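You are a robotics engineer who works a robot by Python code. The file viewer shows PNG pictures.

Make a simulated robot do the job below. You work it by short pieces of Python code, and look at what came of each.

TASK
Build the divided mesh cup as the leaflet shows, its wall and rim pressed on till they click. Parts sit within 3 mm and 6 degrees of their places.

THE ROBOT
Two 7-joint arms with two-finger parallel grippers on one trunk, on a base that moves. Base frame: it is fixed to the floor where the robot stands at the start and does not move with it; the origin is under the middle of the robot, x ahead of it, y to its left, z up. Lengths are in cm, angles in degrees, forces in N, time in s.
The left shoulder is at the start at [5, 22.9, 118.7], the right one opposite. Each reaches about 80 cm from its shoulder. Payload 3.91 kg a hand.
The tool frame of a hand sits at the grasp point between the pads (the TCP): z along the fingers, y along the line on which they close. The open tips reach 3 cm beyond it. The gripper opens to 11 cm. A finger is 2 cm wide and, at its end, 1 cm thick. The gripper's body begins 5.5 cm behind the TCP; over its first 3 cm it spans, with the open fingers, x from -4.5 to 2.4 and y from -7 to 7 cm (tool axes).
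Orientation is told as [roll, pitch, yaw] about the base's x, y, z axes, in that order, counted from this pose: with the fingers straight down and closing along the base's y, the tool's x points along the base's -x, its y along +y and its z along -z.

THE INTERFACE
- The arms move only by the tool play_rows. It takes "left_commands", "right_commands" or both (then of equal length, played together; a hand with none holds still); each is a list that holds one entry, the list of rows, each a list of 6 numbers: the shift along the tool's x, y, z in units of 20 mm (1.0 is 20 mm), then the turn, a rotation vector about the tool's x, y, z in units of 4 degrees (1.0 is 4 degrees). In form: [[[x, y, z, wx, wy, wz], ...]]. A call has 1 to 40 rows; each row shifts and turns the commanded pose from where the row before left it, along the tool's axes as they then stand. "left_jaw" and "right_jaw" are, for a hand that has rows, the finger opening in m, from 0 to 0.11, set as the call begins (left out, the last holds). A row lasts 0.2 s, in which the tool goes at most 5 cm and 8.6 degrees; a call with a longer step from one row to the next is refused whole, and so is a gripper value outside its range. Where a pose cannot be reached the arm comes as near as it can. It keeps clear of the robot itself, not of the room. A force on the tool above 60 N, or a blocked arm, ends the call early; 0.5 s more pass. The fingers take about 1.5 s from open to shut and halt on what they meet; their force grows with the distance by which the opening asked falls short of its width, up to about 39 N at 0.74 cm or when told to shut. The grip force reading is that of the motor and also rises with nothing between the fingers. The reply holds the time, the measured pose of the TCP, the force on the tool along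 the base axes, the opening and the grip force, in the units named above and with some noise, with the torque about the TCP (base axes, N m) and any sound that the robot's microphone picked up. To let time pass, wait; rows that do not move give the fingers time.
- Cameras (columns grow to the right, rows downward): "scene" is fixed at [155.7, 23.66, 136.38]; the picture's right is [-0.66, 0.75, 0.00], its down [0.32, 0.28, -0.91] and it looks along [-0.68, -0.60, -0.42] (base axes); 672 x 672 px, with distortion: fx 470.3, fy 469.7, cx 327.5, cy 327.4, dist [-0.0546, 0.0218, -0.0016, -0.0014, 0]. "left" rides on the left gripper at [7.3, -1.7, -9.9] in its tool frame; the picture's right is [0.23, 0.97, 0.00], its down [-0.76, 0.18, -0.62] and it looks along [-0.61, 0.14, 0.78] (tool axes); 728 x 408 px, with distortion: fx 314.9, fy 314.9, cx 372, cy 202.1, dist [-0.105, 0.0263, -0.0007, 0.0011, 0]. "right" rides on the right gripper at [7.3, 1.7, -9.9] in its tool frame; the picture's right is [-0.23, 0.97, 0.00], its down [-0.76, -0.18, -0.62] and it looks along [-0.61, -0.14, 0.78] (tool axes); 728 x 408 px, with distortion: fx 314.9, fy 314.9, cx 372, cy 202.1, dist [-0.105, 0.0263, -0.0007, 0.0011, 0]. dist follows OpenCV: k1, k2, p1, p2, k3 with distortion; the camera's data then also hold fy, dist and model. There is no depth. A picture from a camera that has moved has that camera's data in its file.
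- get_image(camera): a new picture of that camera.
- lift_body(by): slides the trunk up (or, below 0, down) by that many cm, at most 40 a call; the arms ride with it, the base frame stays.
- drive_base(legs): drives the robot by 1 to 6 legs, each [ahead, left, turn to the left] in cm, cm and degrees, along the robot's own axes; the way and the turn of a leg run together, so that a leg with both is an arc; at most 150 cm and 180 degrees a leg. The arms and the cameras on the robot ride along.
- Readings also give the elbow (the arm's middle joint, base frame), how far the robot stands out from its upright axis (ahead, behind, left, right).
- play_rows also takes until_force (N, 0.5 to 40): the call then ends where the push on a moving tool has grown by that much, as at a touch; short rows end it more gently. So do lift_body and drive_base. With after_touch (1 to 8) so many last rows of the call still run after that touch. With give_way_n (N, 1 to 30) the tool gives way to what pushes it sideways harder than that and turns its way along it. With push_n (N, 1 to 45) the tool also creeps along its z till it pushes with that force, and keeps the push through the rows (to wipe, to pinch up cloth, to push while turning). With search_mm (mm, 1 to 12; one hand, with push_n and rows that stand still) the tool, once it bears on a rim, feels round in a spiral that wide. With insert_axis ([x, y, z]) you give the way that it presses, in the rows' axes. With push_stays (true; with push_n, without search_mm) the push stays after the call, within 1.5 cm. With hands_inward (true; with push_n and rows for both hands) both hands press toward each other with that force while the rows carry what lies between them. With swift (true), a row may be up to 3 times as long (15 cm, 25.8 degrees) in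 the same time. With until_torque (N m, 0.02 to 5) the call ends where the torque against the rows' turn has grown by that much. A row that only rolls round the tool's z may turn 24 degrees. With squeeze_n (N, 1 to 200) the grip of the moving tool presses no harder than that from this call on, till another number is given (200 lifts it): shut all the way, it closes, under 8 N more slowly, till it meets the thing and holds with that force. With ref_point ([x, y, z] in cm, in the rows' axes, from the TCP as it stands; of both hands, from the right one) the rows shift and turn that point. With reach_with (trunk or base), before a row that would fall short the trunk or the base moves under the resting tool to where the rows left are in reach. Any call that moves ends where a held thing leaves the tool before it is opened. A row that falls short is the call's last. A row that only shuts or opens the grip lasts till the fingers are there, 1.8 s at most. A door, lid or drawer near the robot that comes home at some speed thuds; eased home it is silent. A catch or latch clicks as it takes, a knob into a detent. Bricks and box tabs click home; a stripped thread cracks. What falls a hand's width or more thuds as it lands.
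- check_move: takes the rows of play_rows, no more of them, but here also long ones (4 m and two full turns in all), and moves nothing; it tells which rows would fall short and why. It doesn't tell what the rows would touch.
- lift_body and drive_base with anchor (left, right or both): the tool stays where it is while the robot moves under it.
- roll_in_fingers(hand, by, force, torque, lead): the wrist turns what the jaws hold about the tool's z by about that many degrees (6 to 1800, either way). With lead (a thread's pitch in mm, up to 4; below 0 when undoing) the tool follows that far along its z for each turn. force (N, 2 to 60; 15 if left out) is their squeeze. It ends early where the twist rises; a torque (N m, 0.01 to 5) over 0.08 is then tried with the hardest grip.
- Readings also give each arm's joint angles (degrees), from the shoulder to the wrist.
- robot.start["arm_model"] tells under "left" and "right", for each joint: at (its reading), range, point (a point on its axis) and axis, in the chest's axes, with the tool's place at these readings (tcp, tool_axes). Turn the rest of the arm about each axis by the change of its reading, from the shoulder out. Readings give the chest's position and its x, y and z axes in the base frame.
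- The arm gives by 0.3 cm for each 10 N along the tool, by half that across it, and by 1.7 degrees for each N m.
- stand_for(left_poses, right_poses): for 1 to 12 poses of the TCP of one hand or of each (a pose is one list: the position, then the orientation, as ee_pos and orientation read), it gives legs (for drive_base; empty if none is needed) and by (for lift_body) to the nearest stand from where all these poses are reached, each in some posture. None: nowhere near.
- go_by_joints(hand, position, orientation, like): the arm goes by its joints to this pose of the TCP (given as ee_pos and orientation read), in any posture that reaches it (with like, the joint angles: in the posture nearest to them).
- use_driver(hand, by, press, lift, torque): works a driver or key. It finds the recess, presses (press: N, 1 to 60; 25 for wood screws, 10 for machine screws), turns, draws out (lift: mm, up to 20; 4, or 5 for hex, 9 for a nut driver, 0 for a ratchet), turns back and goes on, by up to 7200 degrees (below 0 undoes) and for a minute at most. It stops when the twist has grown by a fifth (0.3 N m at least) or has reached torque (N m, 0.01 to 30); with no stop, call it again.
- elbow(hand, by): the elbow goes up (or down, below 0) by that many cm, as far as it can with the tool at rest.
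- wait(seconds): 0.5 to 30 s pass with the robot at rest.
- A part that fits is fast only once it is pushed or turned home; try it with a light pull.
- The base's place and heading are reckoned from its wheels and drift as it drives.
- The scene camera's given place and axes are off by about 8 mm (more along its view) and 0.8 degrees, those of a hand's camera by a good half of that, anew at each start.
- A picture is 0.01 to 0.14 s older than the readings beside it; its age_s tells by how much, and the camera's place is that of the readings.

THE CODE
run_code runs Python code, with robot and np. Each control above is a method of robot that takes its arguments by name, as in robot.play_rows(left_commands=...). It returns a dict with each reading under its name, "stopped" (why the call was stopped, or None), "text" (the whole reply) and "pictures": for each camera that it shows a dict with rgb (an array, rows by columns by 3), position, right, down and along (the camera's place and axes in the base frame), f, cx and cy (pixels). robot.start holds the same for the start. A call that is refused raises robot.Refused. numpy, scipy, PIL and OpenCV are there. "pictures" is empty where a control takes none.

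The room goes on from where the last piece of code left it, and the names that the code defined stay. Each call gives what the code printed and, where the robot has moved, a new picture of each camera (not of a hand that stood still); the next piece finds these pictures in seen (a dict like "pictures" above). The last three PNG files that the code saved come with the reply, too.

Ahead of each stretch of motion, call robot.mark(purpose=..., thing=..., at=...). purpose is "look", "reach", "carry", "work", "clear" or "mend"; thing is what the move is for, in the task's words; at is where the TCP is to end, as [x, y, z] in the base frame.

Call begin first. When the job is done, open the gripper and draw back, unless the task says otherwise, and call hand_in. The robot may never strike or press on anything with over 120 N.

Request:
begin()

```text
The code runs in /workdir/runs/start0.
time: 0.0
left_ee_pos: [41.65, -1.62, 110.56]
left_orientation: [0.0, 0.0, 0.1]
left_force: [-0.1, 0.0, -0.4]
left_wrist_torque: [0.02, 0.02, 0.04]
left_finger_gap: 11.0
left_gripper_force: 0.0
left_joint angles: [101.2, 11.8, -83.6, 91.6, 101.3, -98.2, 81.2]
left_elbow: [35.05, 27.24, 124.85]
right_ee_pos: [32.72, -43.17, 112.31]
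right_orientation: [-0.1, 0.0, 0.1]
right_force: [0.2, 0.3, 0.1]
right_wrist_torque: [0.01, 0.0, 0.05]
right_finger_gap: 11.0
right_gripper_force: 0.0
right_joint angles: [38.0, 87.0, -11.5, 113.9, 99.0, -115.2, 27.1]
right_elbow: [7.58, -53.75, 118.38]
trunk travel left (down, up): [-40.7, 9.6]
robot x, y, heading: [-0.07, 0.02, -0.2]
stands out: [46.1, 29.5, 32.9, 59.9]
chest position: [0.07, 0.01, 118.69]
chest axes: [[1.0, 0.0, 0.0], [0.0, 1.0, 0.0], [0.0, 0.0, 1.0]]
at 0 s; pictures: scene, right, left
```

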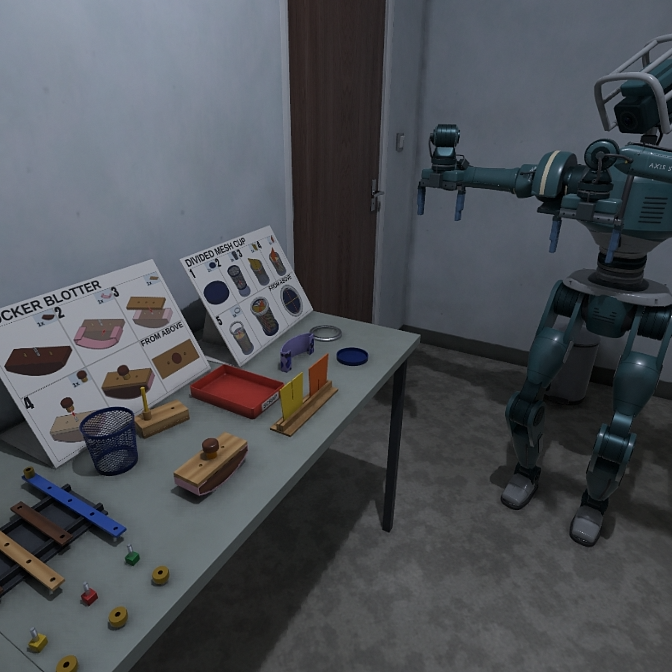

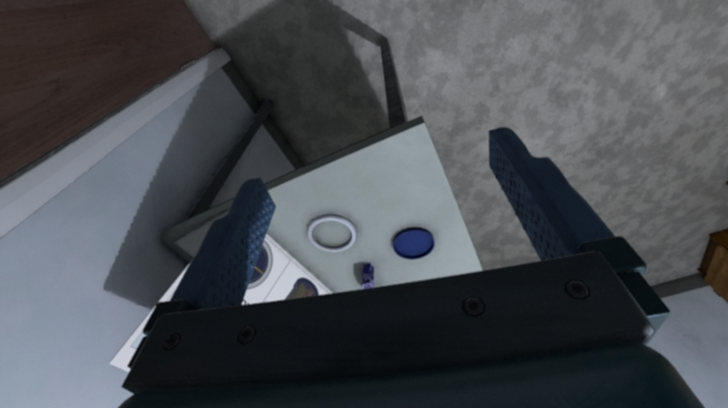

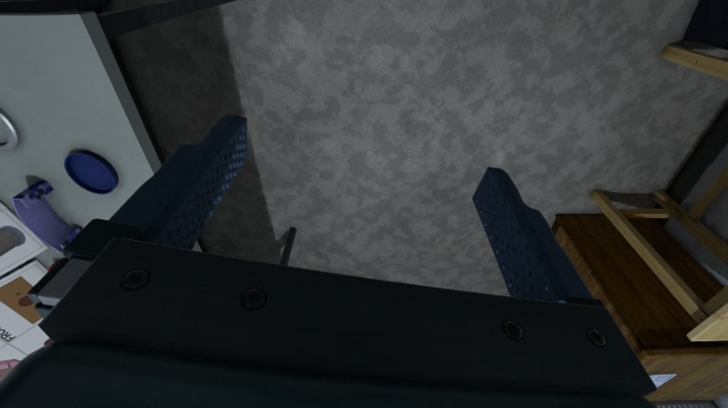

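```python
from PIL import Image
import cv2, os
P=robot.start['pictures']
print(robot.start.keys())
for k,v in P.items():
    print(k,{a:b for a,b in v.items() if a!='rgb'})
def crop(img,x0,y0,x1,y1,s,name):
    im=Image.fromarray(img[y0:y1,x0:x1]).resize((int((x1-x0)*s),int((y1-y0)*s)),Image.LANCZOS); im.save(name)
sc=P['scene']['rgb']
crop(sc,170,215,330,375,6,'a.png')
crop(sc,180,300,400,450,5,'b.png')
crop(sc,40,360,260,520,5,'c.png')
print(robot.start['arm_model'])
print([m for m in dir(robot) if not m.startswith('_')])
```

```text
dict_keys(['stopped', 'text', 'time', 'left_ee_pos', 'left_orientation', 'left_force', 'left_wrist_torque', 'left_finger_gap', 'left_gripper_force', 'left_joint angles', 'left_elbow', 'right_ee_pos', 'right_orientation', 'right_force', 'right_wrist_torque', 'right_finger_gap', 'right_gripper_force', 'right_joint angles', 'right_elbow', 'trunk travel left (down, up)', 'robot x, y, heading', 'stands out', 'chest position', 'chest axes', 'pictures', 'arm_model'])
scene {'position': array([155.7 ,  23.66, 136.38]), 'right': array([-0.6638,  0.7479,  0.    ]), 'down': array([ 0.3157,  0.2802, -0.9065]), 'along': array([-0.678 , -0.6017, -0.4222]), 'f': 470.3, 'cx': 327.5, 'cy': 327.4, 'fy': 469.7, 'dist': array([-0.0546,  0.0218, -0.0016, -0.0014,  0.    ]), 'model': 'radial', 'age_s': 0.045}
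right {'position': array([ 25.43, -41.46, 122.11]), 'right': array([ 0.2254,  0.9743, -0.0019]), 'down': array([ 0.7618, -0.1751,  0.6236]), 'along': array([ 0.6072, -0.142 , -0.7817]), 'f': 314.9, 'cx': 372.0, 'cy': 202.1, 'fy': 314.9, 'dist': array([-0.105 ,  0.0263, -0.0007,  0.0011,  0.    ]), 'model': 'radial', 'age_s': 0.05}
left {'position': array([ 34.15,  -3.32, 120.43]), 'right': array([-2.272e-01,  9.738e-01, -4.000e-04]), 'down': array([0.7622, 0.1781, 0.6224]), 'along': array([ 0.6062,  0.141 , -0.7826]), 'f': 314.9, 'cx': 372.0, 'cy': 202.1, 'fy': 314.9, 'dist': array([-0.105 ,  0.0263, -0.0007,  0.0011,  0.    ]), 'model': 'radial', 'age_s': 0.026}
{'left': {'at': [101.17, 11.83, -83.64, 91.56, 101.28, -98.21, 81.16], 'range': [[-66.0, 170.0], [-23.0, 147.0], [-147.0, 147.0], [2.0, 144.0], [-164.0, 164.0], [-115.0, 115.0], [-172.0, 172.0]], 'point': [[5.0, 16.46, 0.0], [5.0, 22.9, 0.0], [13.93, 24.81, 1.76], [35.12, 27.31, 6.17], [38.51, 18.28, 7.93], [41.62, -1.67, 10.85], [41.62, -1.67, 5.35]], 'axis': [[0.0, -1.0, 0.0], [-0.1937, 0.0, 0.9811], [-0.9602, -0.205, -0.1896], [0.2148, -0.1084, -0.9706], [-0.1522, 0.978, -0.1429], [-0.9881, -0.1538, -0.0001], [-0.0001, 0.0, 1.0]], 'slides': [False, False, False, False, False, False, False], 'tcp': [41.62, -1.67, -8.15], 'tool_axes': [[-1.0, -0.0001, -0.0001], [-0.0001, 1.0, 0.0], [0.0001, 0.0, -1.0]]}, 'right': {'at': [37.98, 87.01, -11.45, 113.88, 99.01, -115.17, 27.05], 'range': [[-66.0, 170.0], [-23.0, 147.0], [-147.0, 147.0], [2.0, 144.0], [-164.0, 164.0], [-115.0, 115.0], [-172.0, 172.0]], 'point': [[5.0, -16.46, 0.0], [5.0, -22.9, 0.0], [5.3, -32.19, -0.38], [7.78, -53.84, -0.38], [16.29, -51.68, 3.99], [32.72, -43.25, 12.66], [32.72, -43.25, 7.16]], 'axis': [[0.0, -1.0, 0.0], [-0.7882, 0.0, -0.6154], [0.0321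, -0.9986, -0.0411], [-0.4458, -0.0511, 0.8937], [0.805, 0.4137, 0.4252], [0.4564, -0.8898, 0.0015], [0.0006, -0.0013, -1.0]], 'slides': [False, False, False, False, False, False, False], 'tcp': [32.73, -43.27, -6.34], 'tool_axes': [[-1.0, -0.0018, -0.0006], [-0.0018, 1.0, -0.0013], [0.0006, -0.0013, -1.0]]}}
['Refused', 'start']
at 0 s; pictures: a.png, b.png, c.png
```

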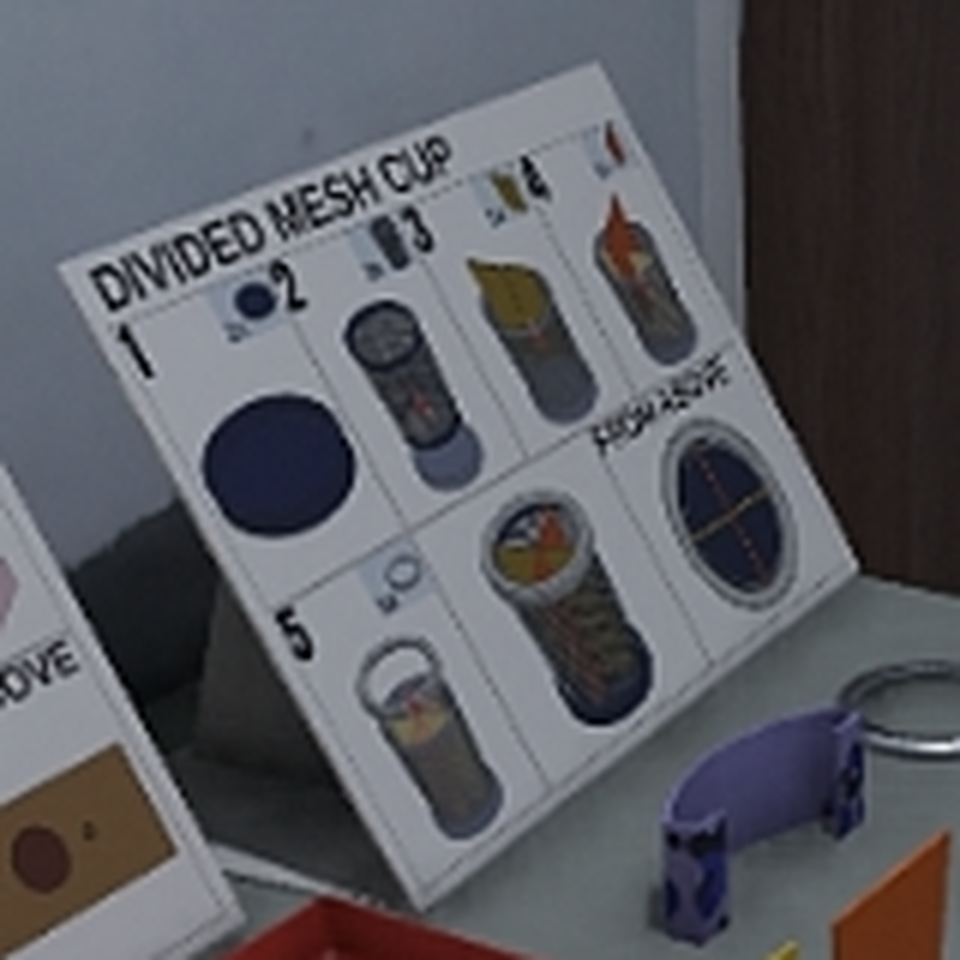

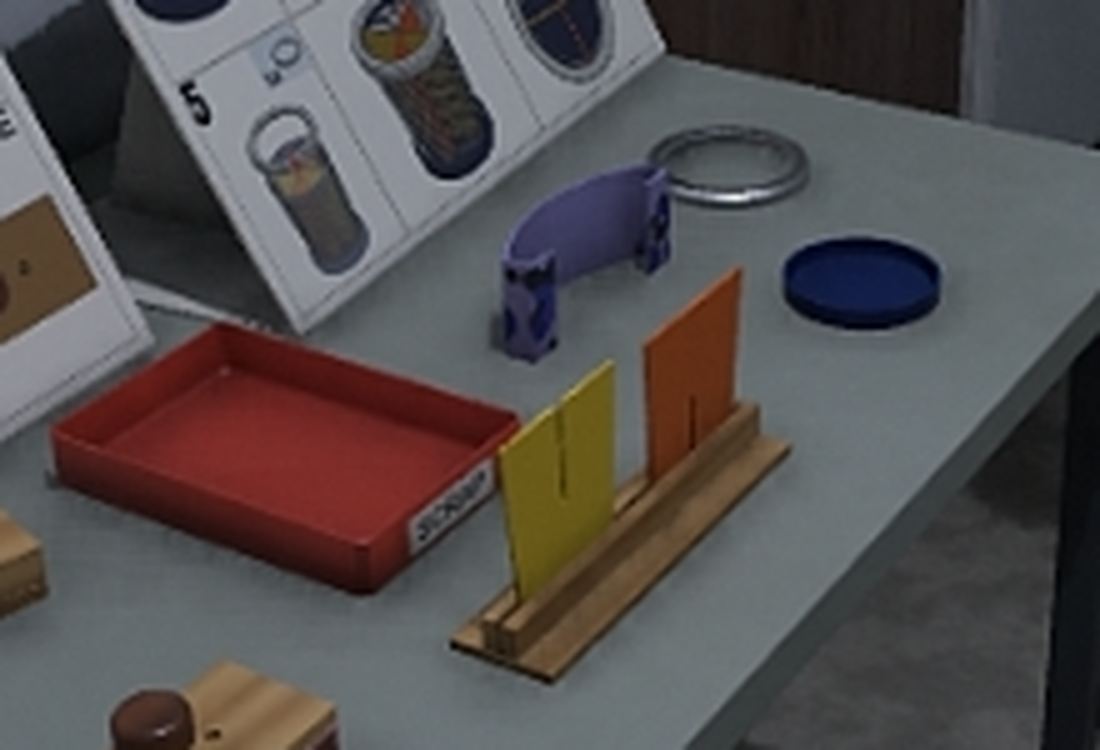

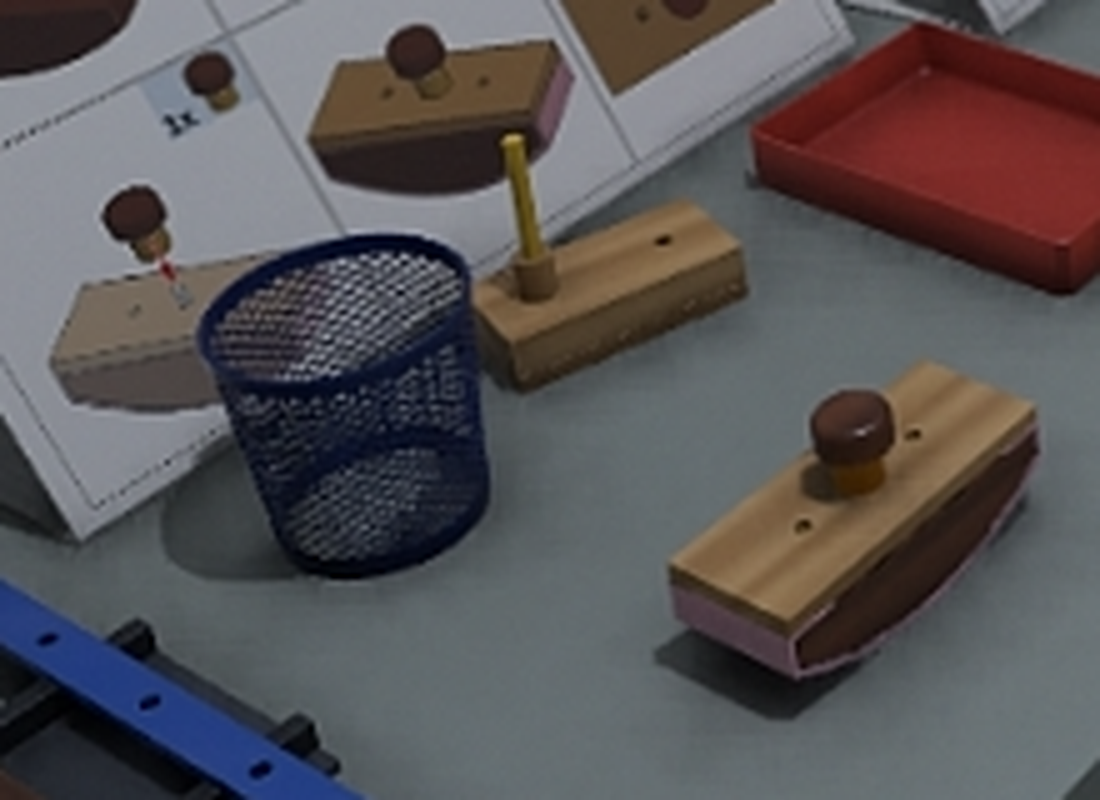

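```python
from scipy.spatial.transform import Rotation as Rot
from scipy.optimize import least_squares
def Kof(c): return np.array([[c['f'],0,c['cx']],[0,c.get('fy',c['f']),c['cy']],[0,0,1.]])
def Rof(c): return np.array([c['right'],c['down'],c['along']],float)
def ray(c,uv):
    p=cv2.undistortPointsIter(np.array([[uv]],float),Kof(c),np.array(c['dist'],float),None,None,(3,100,1e-9))[0,0]
    d=Rof(c).T@np.array([p[0],p[1],1.]); return np.array(c['position'],float),d/np.linalg.norm(d)
def proj(c,X):
    X=np.atleast_2d(np.array(X,float)); Xc=(X-c['position'])@Rof(c).T
    p,_=cv2.projectPoints(Xc,np.zeros(3),np.zeros(3),Kof(c),np.array(c['dist'],float)); return p[:,0]
def onz(c,uv,z):
    o,d=ray(c,uv); return o+d*(z-o[2])/d[2]
def tri(obs):
    A=np.zeros((3,3));b=np.zeros(3)
    for c,uv in obs:
        o,d=ray(c,uv);M=np.eye(3)-np.outer(d,d);A+=M;b+=M@o
    X=np.linalg.solve(A,b)
    return X,[np.round(np.linalg.norm(np.cross(X-ray(c,uv)[0],ray(c,uv)[1])),2) for c,uv in obs]
np.set_printoptions(precision=2,suppress=True)
def avg(cam,n=8):
    ims=[]
    for i in range(n):
        r=robot.get_image(camera=cam); c=r['pictures'][cam]; ims.append(c['rgb'].astype(float))
    c=dict(c); c['rgb']=np.clip(np.mean(ims,0),0,255).round().astype(np.uint8); return c
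S0=avg('scene');R0=avg('right');L0=avg('left')
print(tri([(S0,(352.3,355)),(R0,(413,242)),(L0,(91,170))]))
print(tri([(S0,(325.7,332.5)),(R0,(331,233))]))
print('corner',tri([(S0,(420.5,335)),(R0,(423,122))]))
crop(S0['rgb'],170,215,330,375,6,'a.png')
crop(R0['rgb'],220,110,500,310,4,'b.png')
crop(L0['rgb'],0,90,200,380,4,'c.png')
```

```text
(array([ 70.73, -43.57,  78.44]), [np.float64(0.49), np.float64(0.27), np.float64(0.25)])
(array([ 64.77, -58.35,  78.16]), [np.float64(0.61), np.float64(0.61)])
corner (array([ 46.57, -37.93,  77.05]), [np.float64(0.63), np.float64(0.63)])
at 0 s; pictures: a.png, b.png, c.png
```

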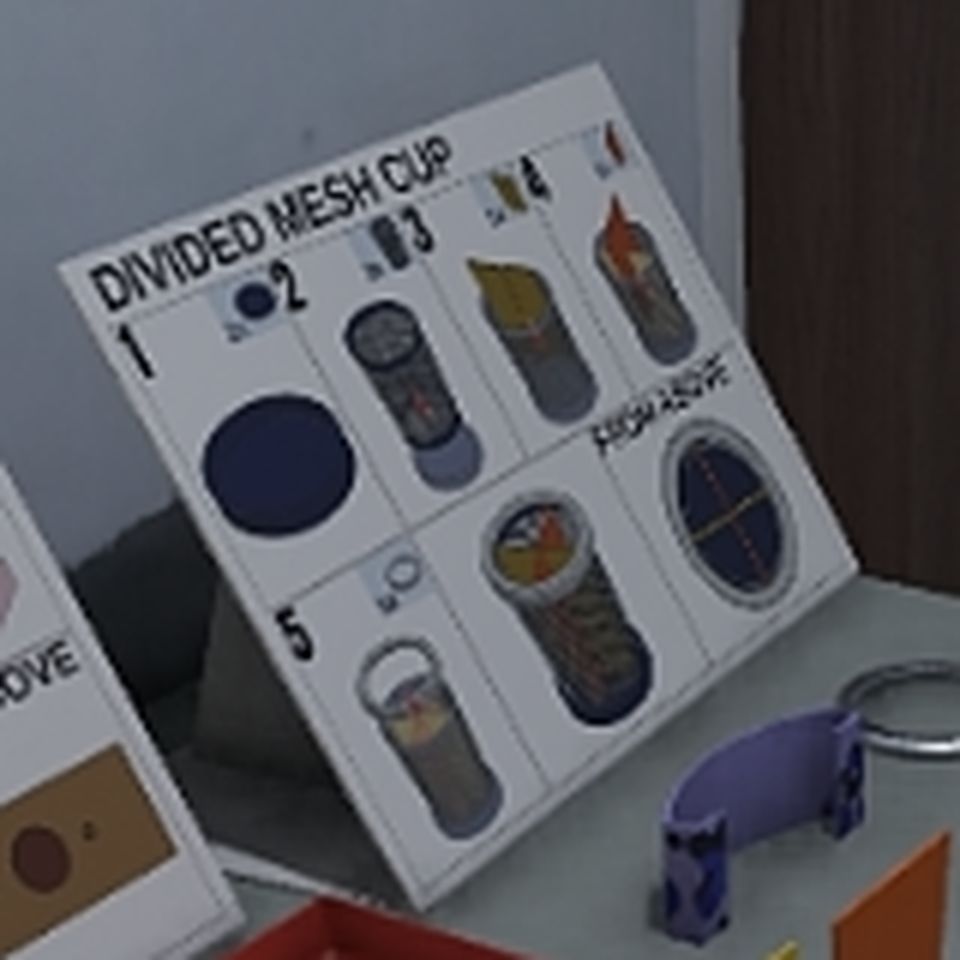

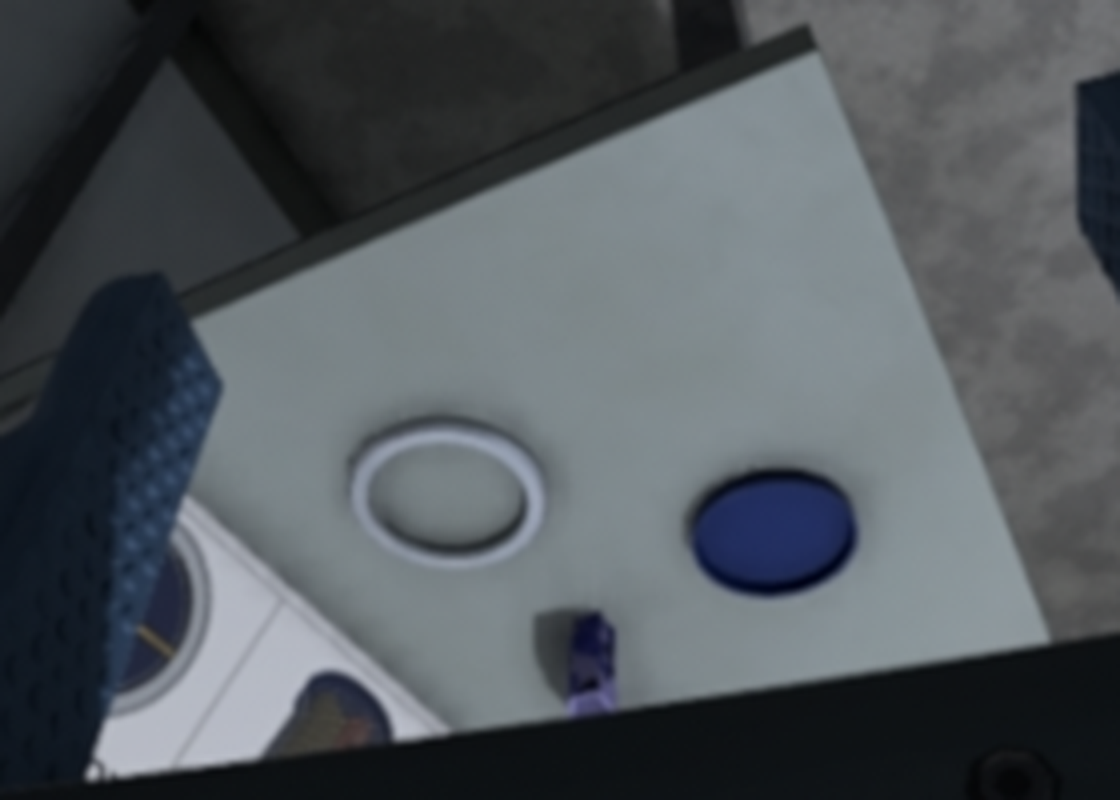

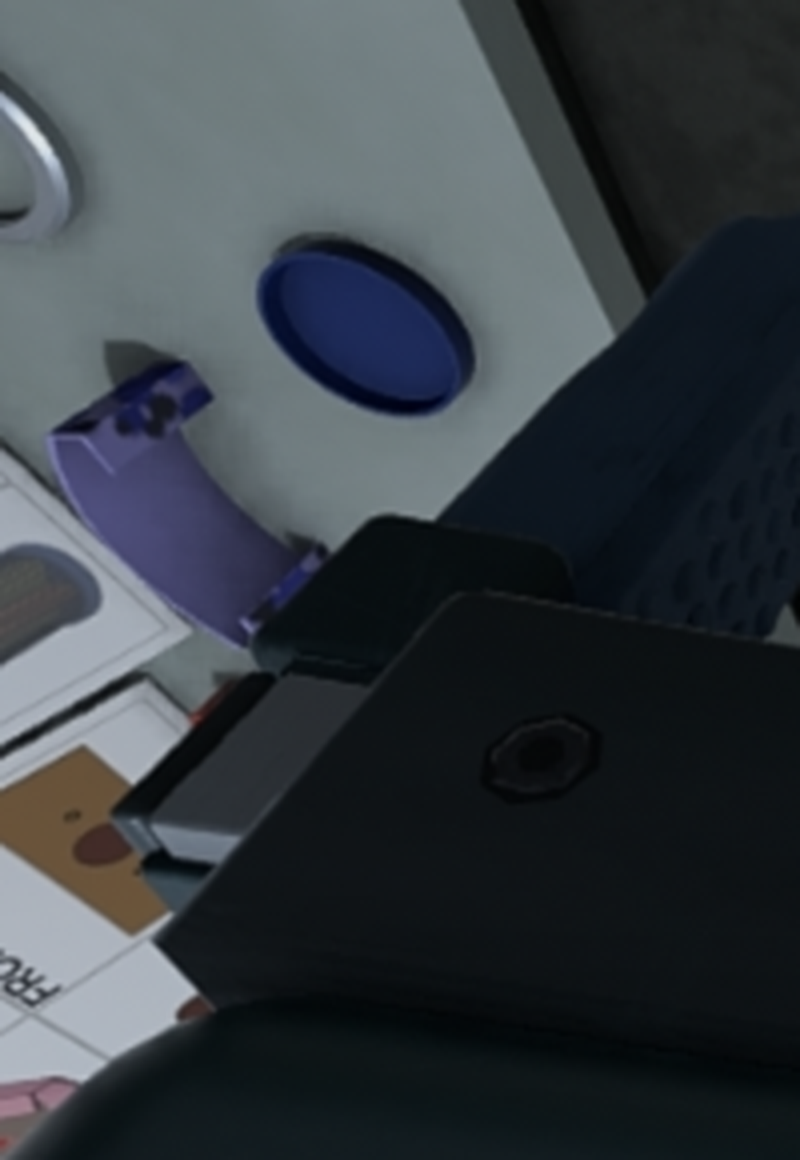

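```python
from PIL import ImageDraw
def ortho(c,z,x0,x1,y0,y1,s,name=None,grid=10):
    xs=np.arange(x0,x1,1/s);ys=np.arange(y1,y0,-1/s)
    X,Y=np.meshgrid(xs,ys);Pw=np.stack([X.ravel(),Y.ravel(),np.full(X.size,z)],1)
    Xc=(Pw-c['position'])@Rof(c).T
    x=Xc[:,0]/Xc[:,2];y=Xc[:,1]/Xc[:,2];r2=x*x+y*y;k1,k2,p1,p2,k3=c['dist']
    f=1+k1*r2+k2*r2*r2
    u=c['f']*(x*f+2*p1*x*y+p2*(r2+2*x*x))+c['cx'];v=c['fy']*(y*f+p1*(r2+2*y*y)+2*p2*x*y)+c['cy']
    u[Xc[:,2]<=0]=-10
    im=cv2.remap(c['rgb'],u.reshape(X.shape).astype('f4'),v.reshape(X.shape).astype('f4'),cv2.INTER_CUBIC)
    if name:
        I=Image.fromarray(im);d=ImageDraw.Draw(I,'RGBA')
        if grid:
            for gx in np.arange(np.ceil(x0/grid)*grid,x1,grid): d.line([((gx-x0)*s,0),((gx-x0)*s,I.size[1])],fill=(255,255,0,70)); d.text(((gx-x0)*s+2,2),'%g'%gx,fill=(255,255,0))
            for gy in np.arange(np.ceil(y0/grid)*grid,y1,grid): d.line([(0,(y1-gy)*s),(I.size[0],(y1-gy)*s)],fill=(255,255,0,70)); d.text((2,(y1-gy)*s+2),'%g'%gy,fill=(255,255,0))
        I.save(name)
    return im
ortho(S0,77.2,30,170,-100,0,8,'a.png');
zt=77.2
for n,uv in dict(corner=(420.5,335),edge=(113,671),wallbot=(116,461),rack1=(270.5,429),rack2=(290,436),rack3=(338,390),leafL=(240,366),leafR=(313,311),leaf2L=(55,468),leaf2R=(211,368)).items(): print(n,onz(S0,uv,zt))
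for z in (84,85,86,87,88,89): print(z,onz(S0,(107.3,422.5),z),onz(S0,(280,389.5),z),onz(S0,(302.5,372),z),onz(S0,(309,369),z),onz(S0,(328,353.5),z))
```

```text
corner [ 46.74 -37.12  77.2 ]
edge [148.87 -15.93  77.2 ]
wallbot [131.09 -50.87  77.2 ]
rack1 [105.16 -36.73  77.2 ]
rack2 [104.1  -32.13  77.2 ]
rack3 [ 84.81 -35.99  77.2 ]
leafL [ 92.78 -61.85  77.2 ]
leafR [ 54.39 -72.49  77.2 ]
leaf2L [139.65 -57.33  77.2 ]
leaf2R [ 98.32 -66.5   77.2 ]
84 [129.98 -53.69  84.  ] [100.73 -38.18  84.  ] [ 92.57 -39.69  84.  ] [ 90.67 -39.53  84.  ] [ 82.42 -41.21  84.  ]
85 [130.47 -52.21  85.  ] [101.78 -37.    85.  ] [ 93.78 -38.48  85.  ] [ 91.91 -38.33  85.  ] [ 83.82 -39.98  85.  ]
86 [130.97 -50.73  86.  ] [102.83 -35.82  86.  ] [ 94.98 -37.27  86.  ] [ 93.16 -37.12  86.  ] [ 85.22 -38.74  86.  ]
87 [131.46 -49.26  87.  ] [103.88 -34.64  87.  ] [ 96.19 -36.06  87.  ] [ 94.4  -35.91  87.  ] [ 86.62 -37.5   87.  ]
88 [131.95 -47.78  88.  ] [104.93 -33.46  88.  ] [ 97.39 -34.85  88.  ] [ 95.64 -34.71  88.  ] [ 88.02 -36.26  88.  ]
89 [132.44 -46.3   89.  ] [105.98 -32.28  89.  ] [ 98.6  -33.64  89.  ] [ 96.88 -33.5   89.  ] [ 89.42 -35.02  89.  ]
at 0 s; pictures: a.png
```

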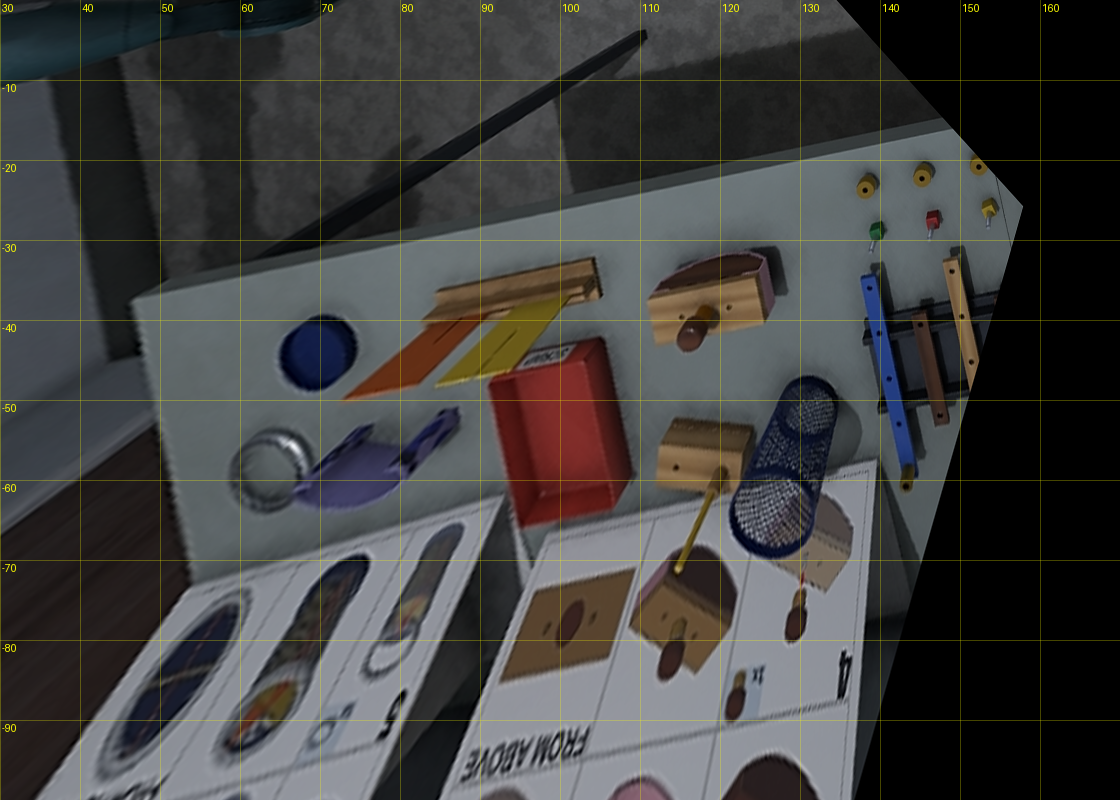

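```python
ortho(L0,0,0,220,-80,160,4,'a.png',grid=20);
crop(S0['rgb'],470,200,672,560,3,'b.png')
AM=robot.start['arm_model']
def fk(hand,q):
    m=AM[hand];R=np.eye(3);t=np.zeros(3);pts=[]
    for i in range(7):
        a=np.array(m['axis'][i]);p=np.array(m['point'][i]);pts.append(R@p+t)
        Ri=Rot.from_rotvec(a/np.linalg.norm(a)*np.radians(q[i]-m['at'][i])).as_matrix()
        t=R@(p-Ri@p)+t;R=R@Ri
    return R@np.array(m['tcp'])+t,R@np.array(m['tool_axes']).T,np.array(pts)
RT0=np.diag([-1.,1,-1])
def Rori(o): return Rot.from_euler('xyz',o,degrees=True).as_matrix()@RT0
def oriR(R): return Rot.from_matrix(R@RT0).as_euler('xyz',degrees=True)
print(fk('left',AM['left']['at'])[:2])
h=-78.3
r=robot.stand_for(left_poses=[[131,-50.8,85,0,0,h],[131,-50.8,100,0,0,h],[70.7,-43.6,85,0,0,h-30]],right_poses=[[98.9,-36.5,87,0,0,h+90],[70.7,-43.6,87,0,0,h],[64.8,-58.4,80,0,0,h]])
print(r)
for n,uv in dict(footR=(512,507),footL=(583,544),leg=(386,531)).items(): print(n,onz(S0,uv,0))
```

```text
(array([41.62, -1.67, -8.15]), array([[-1., -0.,  0.],
       [-0.,  1.,  0.],
       [-0.,  0., -1.]]))
{'stopped': None, 'text': 'legs: [[82.5, -7.5, 0.0], [0.0, 0.0, -90.0]]\nby: -10.0', 'legs': [[82.5, -7.5, 0.0], [0.0, 0.0, -90.0]], 'by': -10.0, 'pictures': {}}
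footR [ 11.42 -10.4    0.  ]
footL [11.83 15.5   0.  ]
leg [ 52.1  -40.22   0.  ]
at 0 s; pictures: scene, a.png, b.png
```

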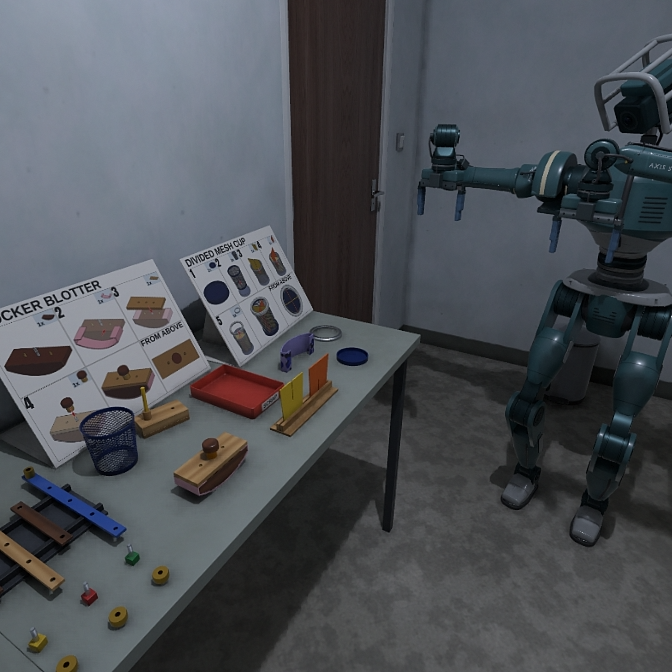

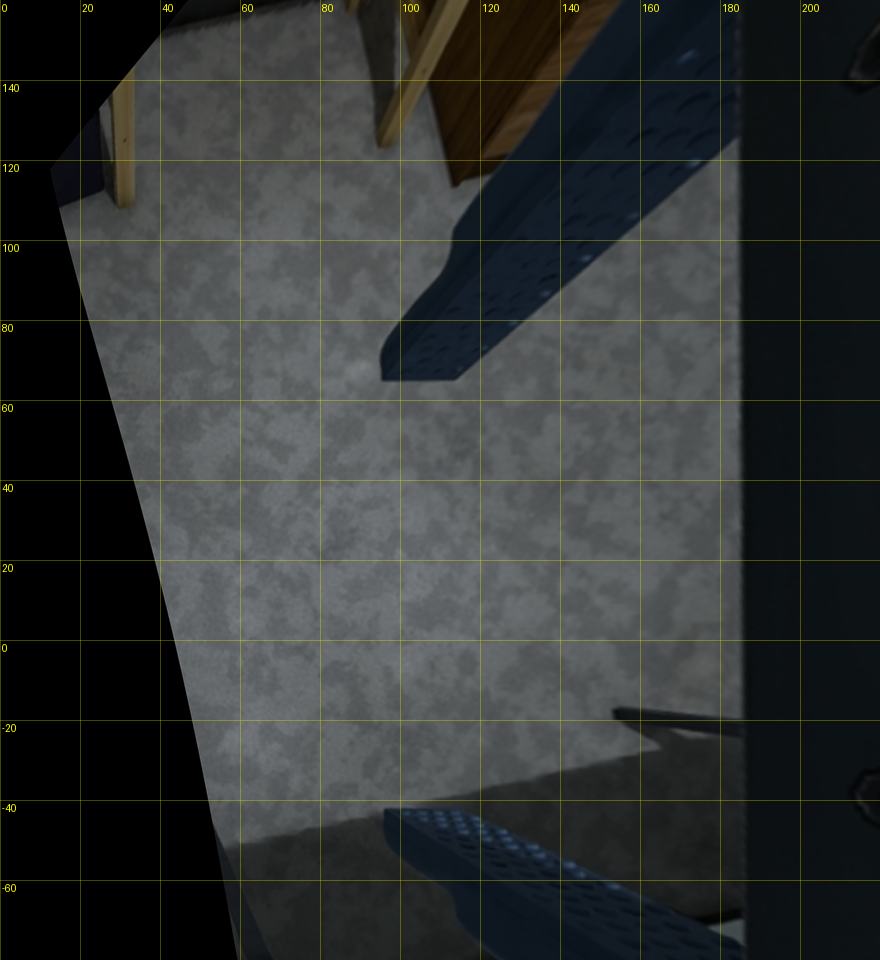

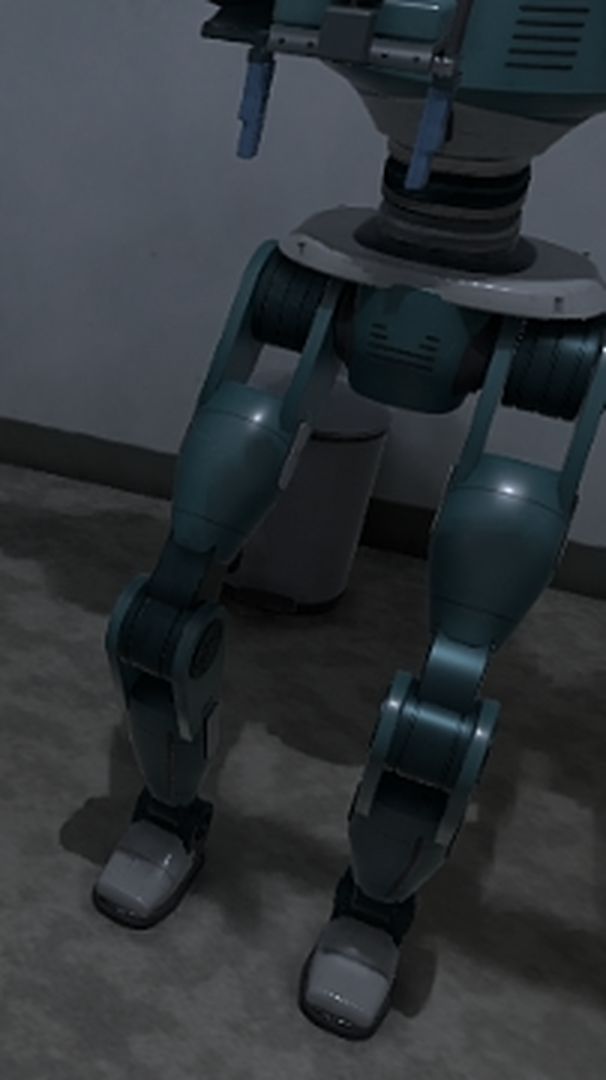

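```python
def ik(hand,p,R,q0=None):
    m=AM[hand];rg=np.array(m['range']);q0=np.array(m['at'] if q0 is None else q0,float)
    q0=np.clip(q0,rg[:,0]+3.1,rg[:,1]-3.1)
    def f(q):
        pp,RR,_=fk(hand,q)
        return np.r_[pp-p,30*Rot.from_matrix(RR@R.T).as_rotvec(),0.001*(q-q0)]
    s=least_squares(f,q0,bounds=(rg[:,0]+3,rg[:,1]-3)); return s.x,np.linalg.norm(s.fun[:6])
U=np.array([np.cos(np.radians(11.7)),np.sin(np.radians(11.7)),0]);V=np.array([U[1],-U[0],0]);C0=np.array([46.7,-37.5,0])
def test(u,v,hd,zc=118.7):
    c=C0+u*U+v*V+[0,0,zc];Rc=Rot.from_euler('z',hd,degrees=True).as_matrix();print('stand',u,v,hd,c)
    for hand,n,p,y in [('left','wall',[131,-50.8,85],h+15),('left','wallup',[131,-50.8,100],h+15),('left','base',[70.7,-43.6,85],h-45),('right','yel',[98.9,-36.5,87],h+90),('right','cup',[70.7,-43.6,87],h+90),('right','cup',[70.7,-43.6,100],h),('right','ring',[64.8,-58.4,80],h)]:
        q,e=ik(hand,Rc.T@(np.array(p)-c),Rc.T@Rori([0,0,y]));print('  ',hand,n,q.round(),round(e,2),fk(hand,q)[2][3])
test(42,-26,h);test(40,-26,h-5);test(40,-24,h)
```

```text
stand 42 -26 -78.3 [ 82.55  -3.52 118.7 ]
   left wall [ 77.  44. -95.  58.  89. -72.  30.] 0.0 [27.92 43.08 -5.66]
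   left wallup [ 91.  49. -92.  66.  91. -90.  32.] 0.0 [26.9  44.92  0.44]
   left base [ 65. -20. -90.  61.  65. -86.  37.] 0.69 [ 30.82  10.42 -11.93]
   right yel [  55.   -2.  -77.   89.   54. -101.   -7.] 0.0 [ 30.57 -19.96 -17.39]
   right cup [ 40.  47. -56. 119.  59. -99. -31.] 0.0 [ 20.13 -44.45 -16.49]
   right cup [  58.   48.  -52.  124.   79. -112.   67.] 0.0 [ 24.31 -44.81 -10.59]
   right ring [ 41.  38. -48.  79.  53. -89.  27.] 0.0 [ 22.75 -40.83 -18.13]
stand 40 -26 -83.3 [ 80.6   -3.93 118.7 ]
   left wall [ 76.  54. -96.  63.  90. -71.  29.] 0.0 [24.07 46.9  -4.99]
   left wallup [ 92.  59. -92.  70.  91. -90.  31.] 0.0 [22.62 48.48  0.4 ]
   left base [  78.  -13. -104.   70.   82.  -75.   46.] 0.0 [34.04 14.25 -6.83]
   right yel [ 56. -11. -79.  80.  54. -99. -10.] 0.0 [ 30.25 -15.17 -16.37]
   right cup [  45.   38.  -62.  114.   58. -101.  -31.] 0.0 [ 23.88 -40.47 -17.31]
   right cup [  63.   38.  -58.  119.   78. -112.   68.] 0.0 [ 28.22 -40.65 -10.54]
   right ring [ 46.  29. -53.  74.  51. -90.  27.] 0.0 [ 25.98 -36.6  -18.36]
stand 40 -24 -78.3 [ 81.    -5.89 118.7 ]
   left wall [ 77.  49. -96.  63.  89. -72.  30.] 0.0 [26.06 45.11 -5.26]
   left wallup [ 91.  54. -92.  71.  91. -90.  32.] 0.0 [24.86 46.78  0.42]
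   left base [  77.  -18. -105.   69.   82.  -75.   45.] 0.0 [32.95 11.24 -6.89]
   right yel [  54.   -5.  -79.   89.   53. -102.   -3.] 0.0 [ 30.21 -18.17 -17.53]
   right cup [  39.   45.  -58.  123.   57. -101.  -26.] 0.0 [ 20.4  -43.73 -17.15]
   right cup [  59.   46.  -55.  128.   80. -112.   74.] 0.0 [ 25.15 -44.02 -10.62]
   right ring [ 39.  39. -48.  85.  52. -91.  32.] 0.0 [ 21.83 -41.05 -18.78]
at 0 s; pictures: none, as the robot has not moved
```

```python
th=np.radians(-83.1);D=Rot.from_euler('z',0.2,degrees=True).as_matrix()[:2,:2]@np.array([80.67,-3.9])
M=np.array([[np.sin(th),-(1-np.cos(th))],[1-np.cos(th),np.sin(th)]])/th
al=np.linalg.solve(M,D);print(al)
robot.mark(purpose='reach',thing='mesh wall',at=[84.1,-45.4,110.6])
r=robot.drive_base(legs=[[float(al[0]),float(al[1]),-83.1]]);print(r['text']);last=r
```

```text
[68.64 55.55]
time: 5.5
left_ee_pos: [81.57, -47.02, 110.61]
left_orientation: [0.0, 0.0, -85.5]
left_force: [0.4, 0.1, 0.3]
left_wrist_torque: [-0.01, 0.0, -0.01]
left_finger_gap: 11.0
left_gripper_force: 0.1
left_joint angles: [101.2, 11.8, -83.6, 91.6, 101.3, -98.2, 81.2]
left_elbow: [110.16, -38.32, 124.48]
right_ee_pos: [39.51, -41.52, 112.27]
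right_orientation: [0.0, -0.1, -85.2]
right_force: [0.2, -0.3, 0.3]
right_wrist_torque: [0.01, -0.05, 0.02]
right_finger_gap: 11.0
right_gripper_force: 0.1
right_joint angles: [38.0, 87.0, -11.5, 113.9, 99.0, -115.2, 27.1]
right_elbow: [26.93, -17.54, 118.23]
trunk travel left (down, up): [-40.7, 9.6]
robot x, y, heading: [79.93, -5.39, -85.5]
stands out: [46.1, 29.5, 32.8, 59.9]
chest position: [79.97, -5.35, 118.58]
chest axes: [[0.0798, -0.9968, 0.0002], [0.9968, 0.0798, 0.0002], [-0.0002, 0.0002, 1.0]]
cut short: leg 1
at 6 s; pictures: scene, right, left
```

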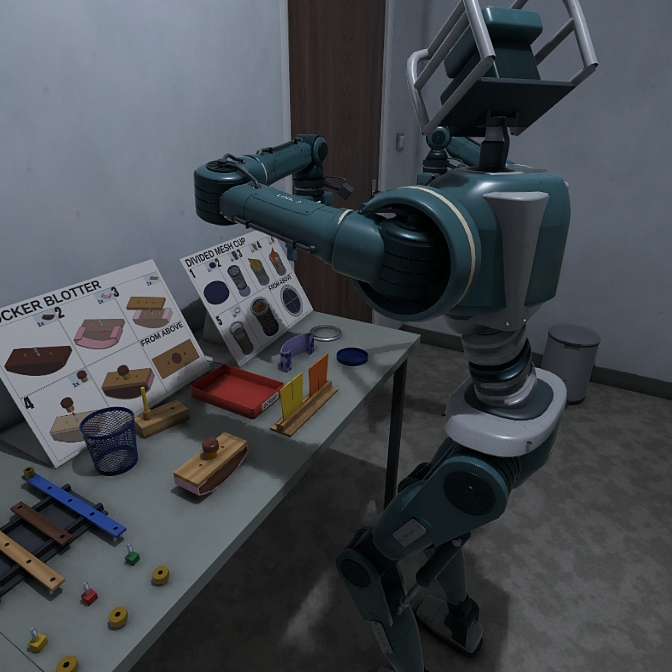

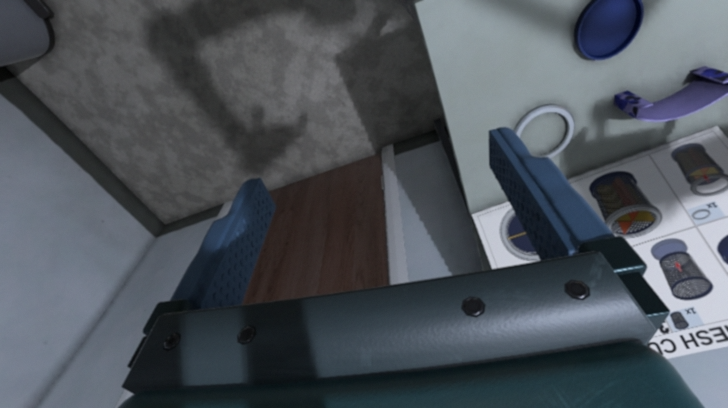

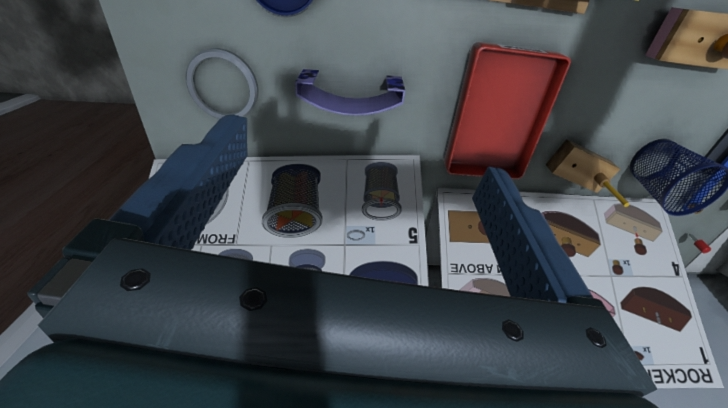

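```python
print(r['stopped'],r.keys())
S1=avg('scene');R1=avg('right');L1=avg('left')
def cropr(img,x0,y0,x1,y1,s,name,g=1.0,rot=True):
    a=(255*(img[y0:y1,x0:x1]/255.)**g).astype('u1')
    im=Image.fromarray(a).resize((int((x1-x0)*s),int((y1-y0)*s)),Image.LANCZOS)
    (im.rotate(180) if rot else im).save(name)
cropr(L1['rgb'],230,150,430,290,6,'a.png',0.7)
cropr(R1['rgb'],490,130,728,360,5,'b.png',0.7)
cropr(L1['rgb'],590,110,728,260,6,'c.png',0.7,False)
d=np.abs(S1['rgb'].astype(int)-S0['rgb']).mean(2)
for (x0,y0,x1,y1) in [(0,470,180,672),(260,320,380,440)]:
    print(cv2.phaseCorrelate(S0['rgb'][y0:y1,x0:x1].mean(2),S1['rgb'][y0:y1,x0:x1].mean(2)))
```

```text
None dict_keys(['stopped', 'text', 'time', 'left_ee_pos', 'left_orientation', 'left_force', 'left_wrist_torque', 'left_finger_gap', 'left_gripper_force', 'left_joint angles', 'left_elbow', 'right_ee_pos', 'right_orientation', 'right_force', 'right_wrist_torque', 'right_finger_gap', 'right_gripper_force', 'right_joint angles', 'right_elbow', 'trunk travel left (down, up)', 'robot x, y, heading', 'stands out', 'chest position', 'chest axes', 'cut short', 'pictures'])
((-0.007965142626531474, 0.0018148308121368473), 1.0000620956727428)
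((0.025798933216876208, 0.01645156092945399), 0.7543492813342654)
at 6 s; pictures: a.png, b.png, c.png
```

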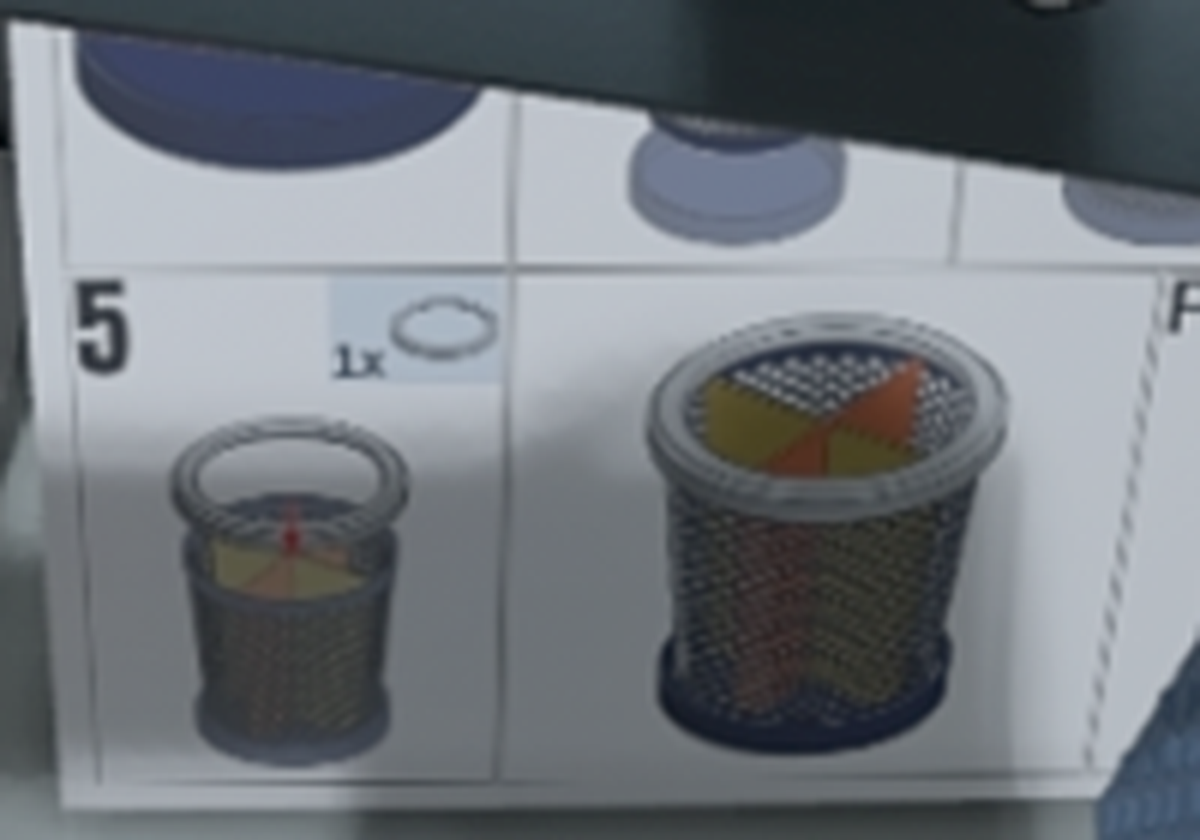

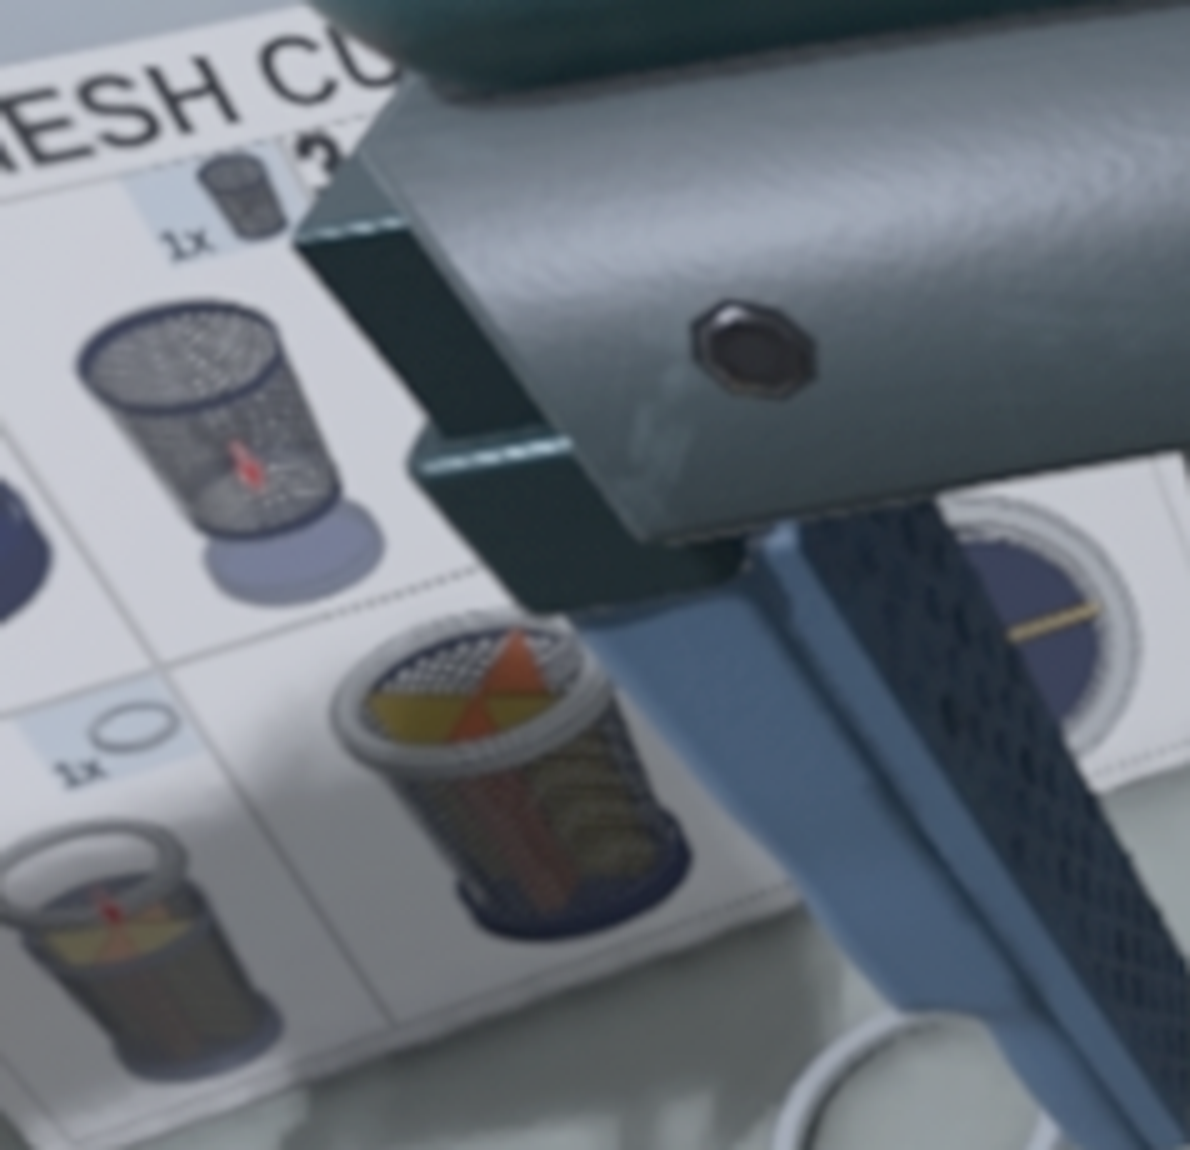

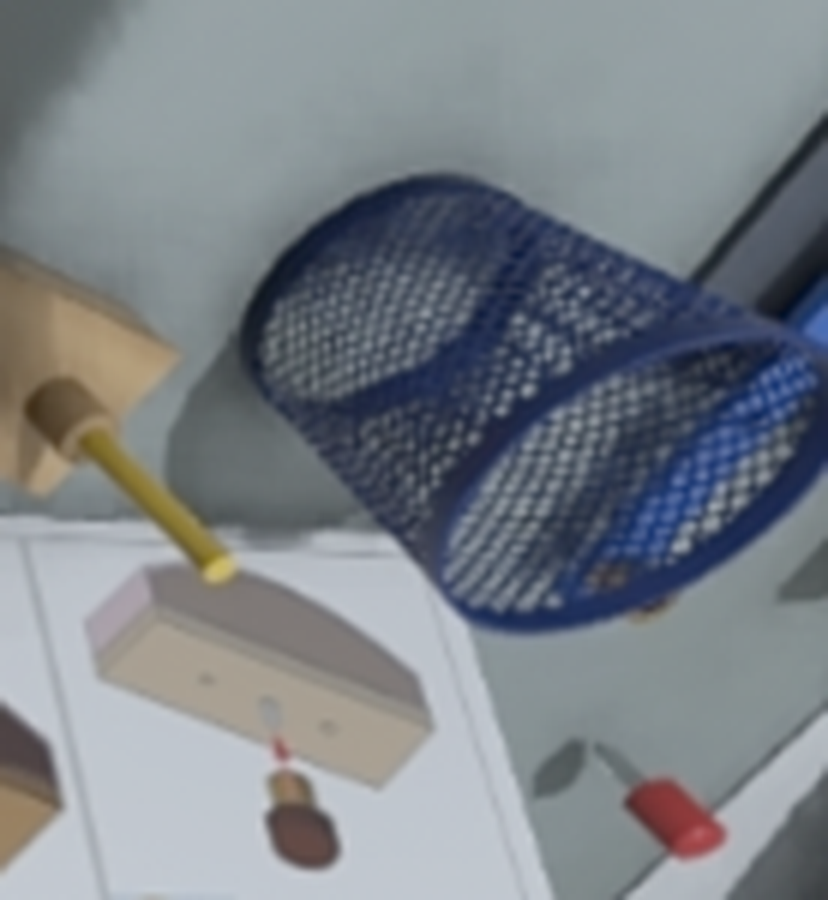

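```python
print('ring',tri([(L1,(222,84)),(R1,(544,131))]), tri([(L1,(222,84)),(R1,(544,131)),(S1,(325.7,332.5))]))
print('pin top',tri([(L1,(590+219/6-.5,110+568/6-.5)),(S1,(40+513/5-.5,360+140/5-.5))]))
print('leaf corner',tri([(L1,(419.5,155)),(S1,(239.5,366.5))]))
print('leaf corner2',tri([(L1,(154,159)),(R1,(471,214))]),onz(S1,(313,311),77.2))
ortho(L1,77.2,110,150,-70,-35,25,'a.png',grid=5);
ortho(S1,77.2,110,150,-70,-35,25,'b.png',grid=5);
a=ortho(L1,87,120,145,-62,-37,25);b=ortho(S1,87,120,145,-62,-37,25);Image.fromarray(np.hstack([a,b])).save('c.png')
```

```text
ring (array([ 63.8 , -58.52,  78.34]), [np.float64(0.06), np.float64(0.06)]) (array([ 63.85, -58.7 ,  77.65]), [np.float64(0.33), np.float64(0.28), np.float64(0.35)])
pin top (array([121.91, -54.31,  87.58]), [np.float64(0.04), np.float64(0.04)])
leaf corner (array([ 93.64, -61.07,  77.78]), [np.float64(0.12), np.float64(0.12)])
leaf corner2 (array([ 53.1 , -74.07,  78.34]), [np.float64(0.07), np.float64(0.07)]) [ 54.39 -72.49  77.2 ]
at 6 s; pictures: a.png, b.png, c.png
```

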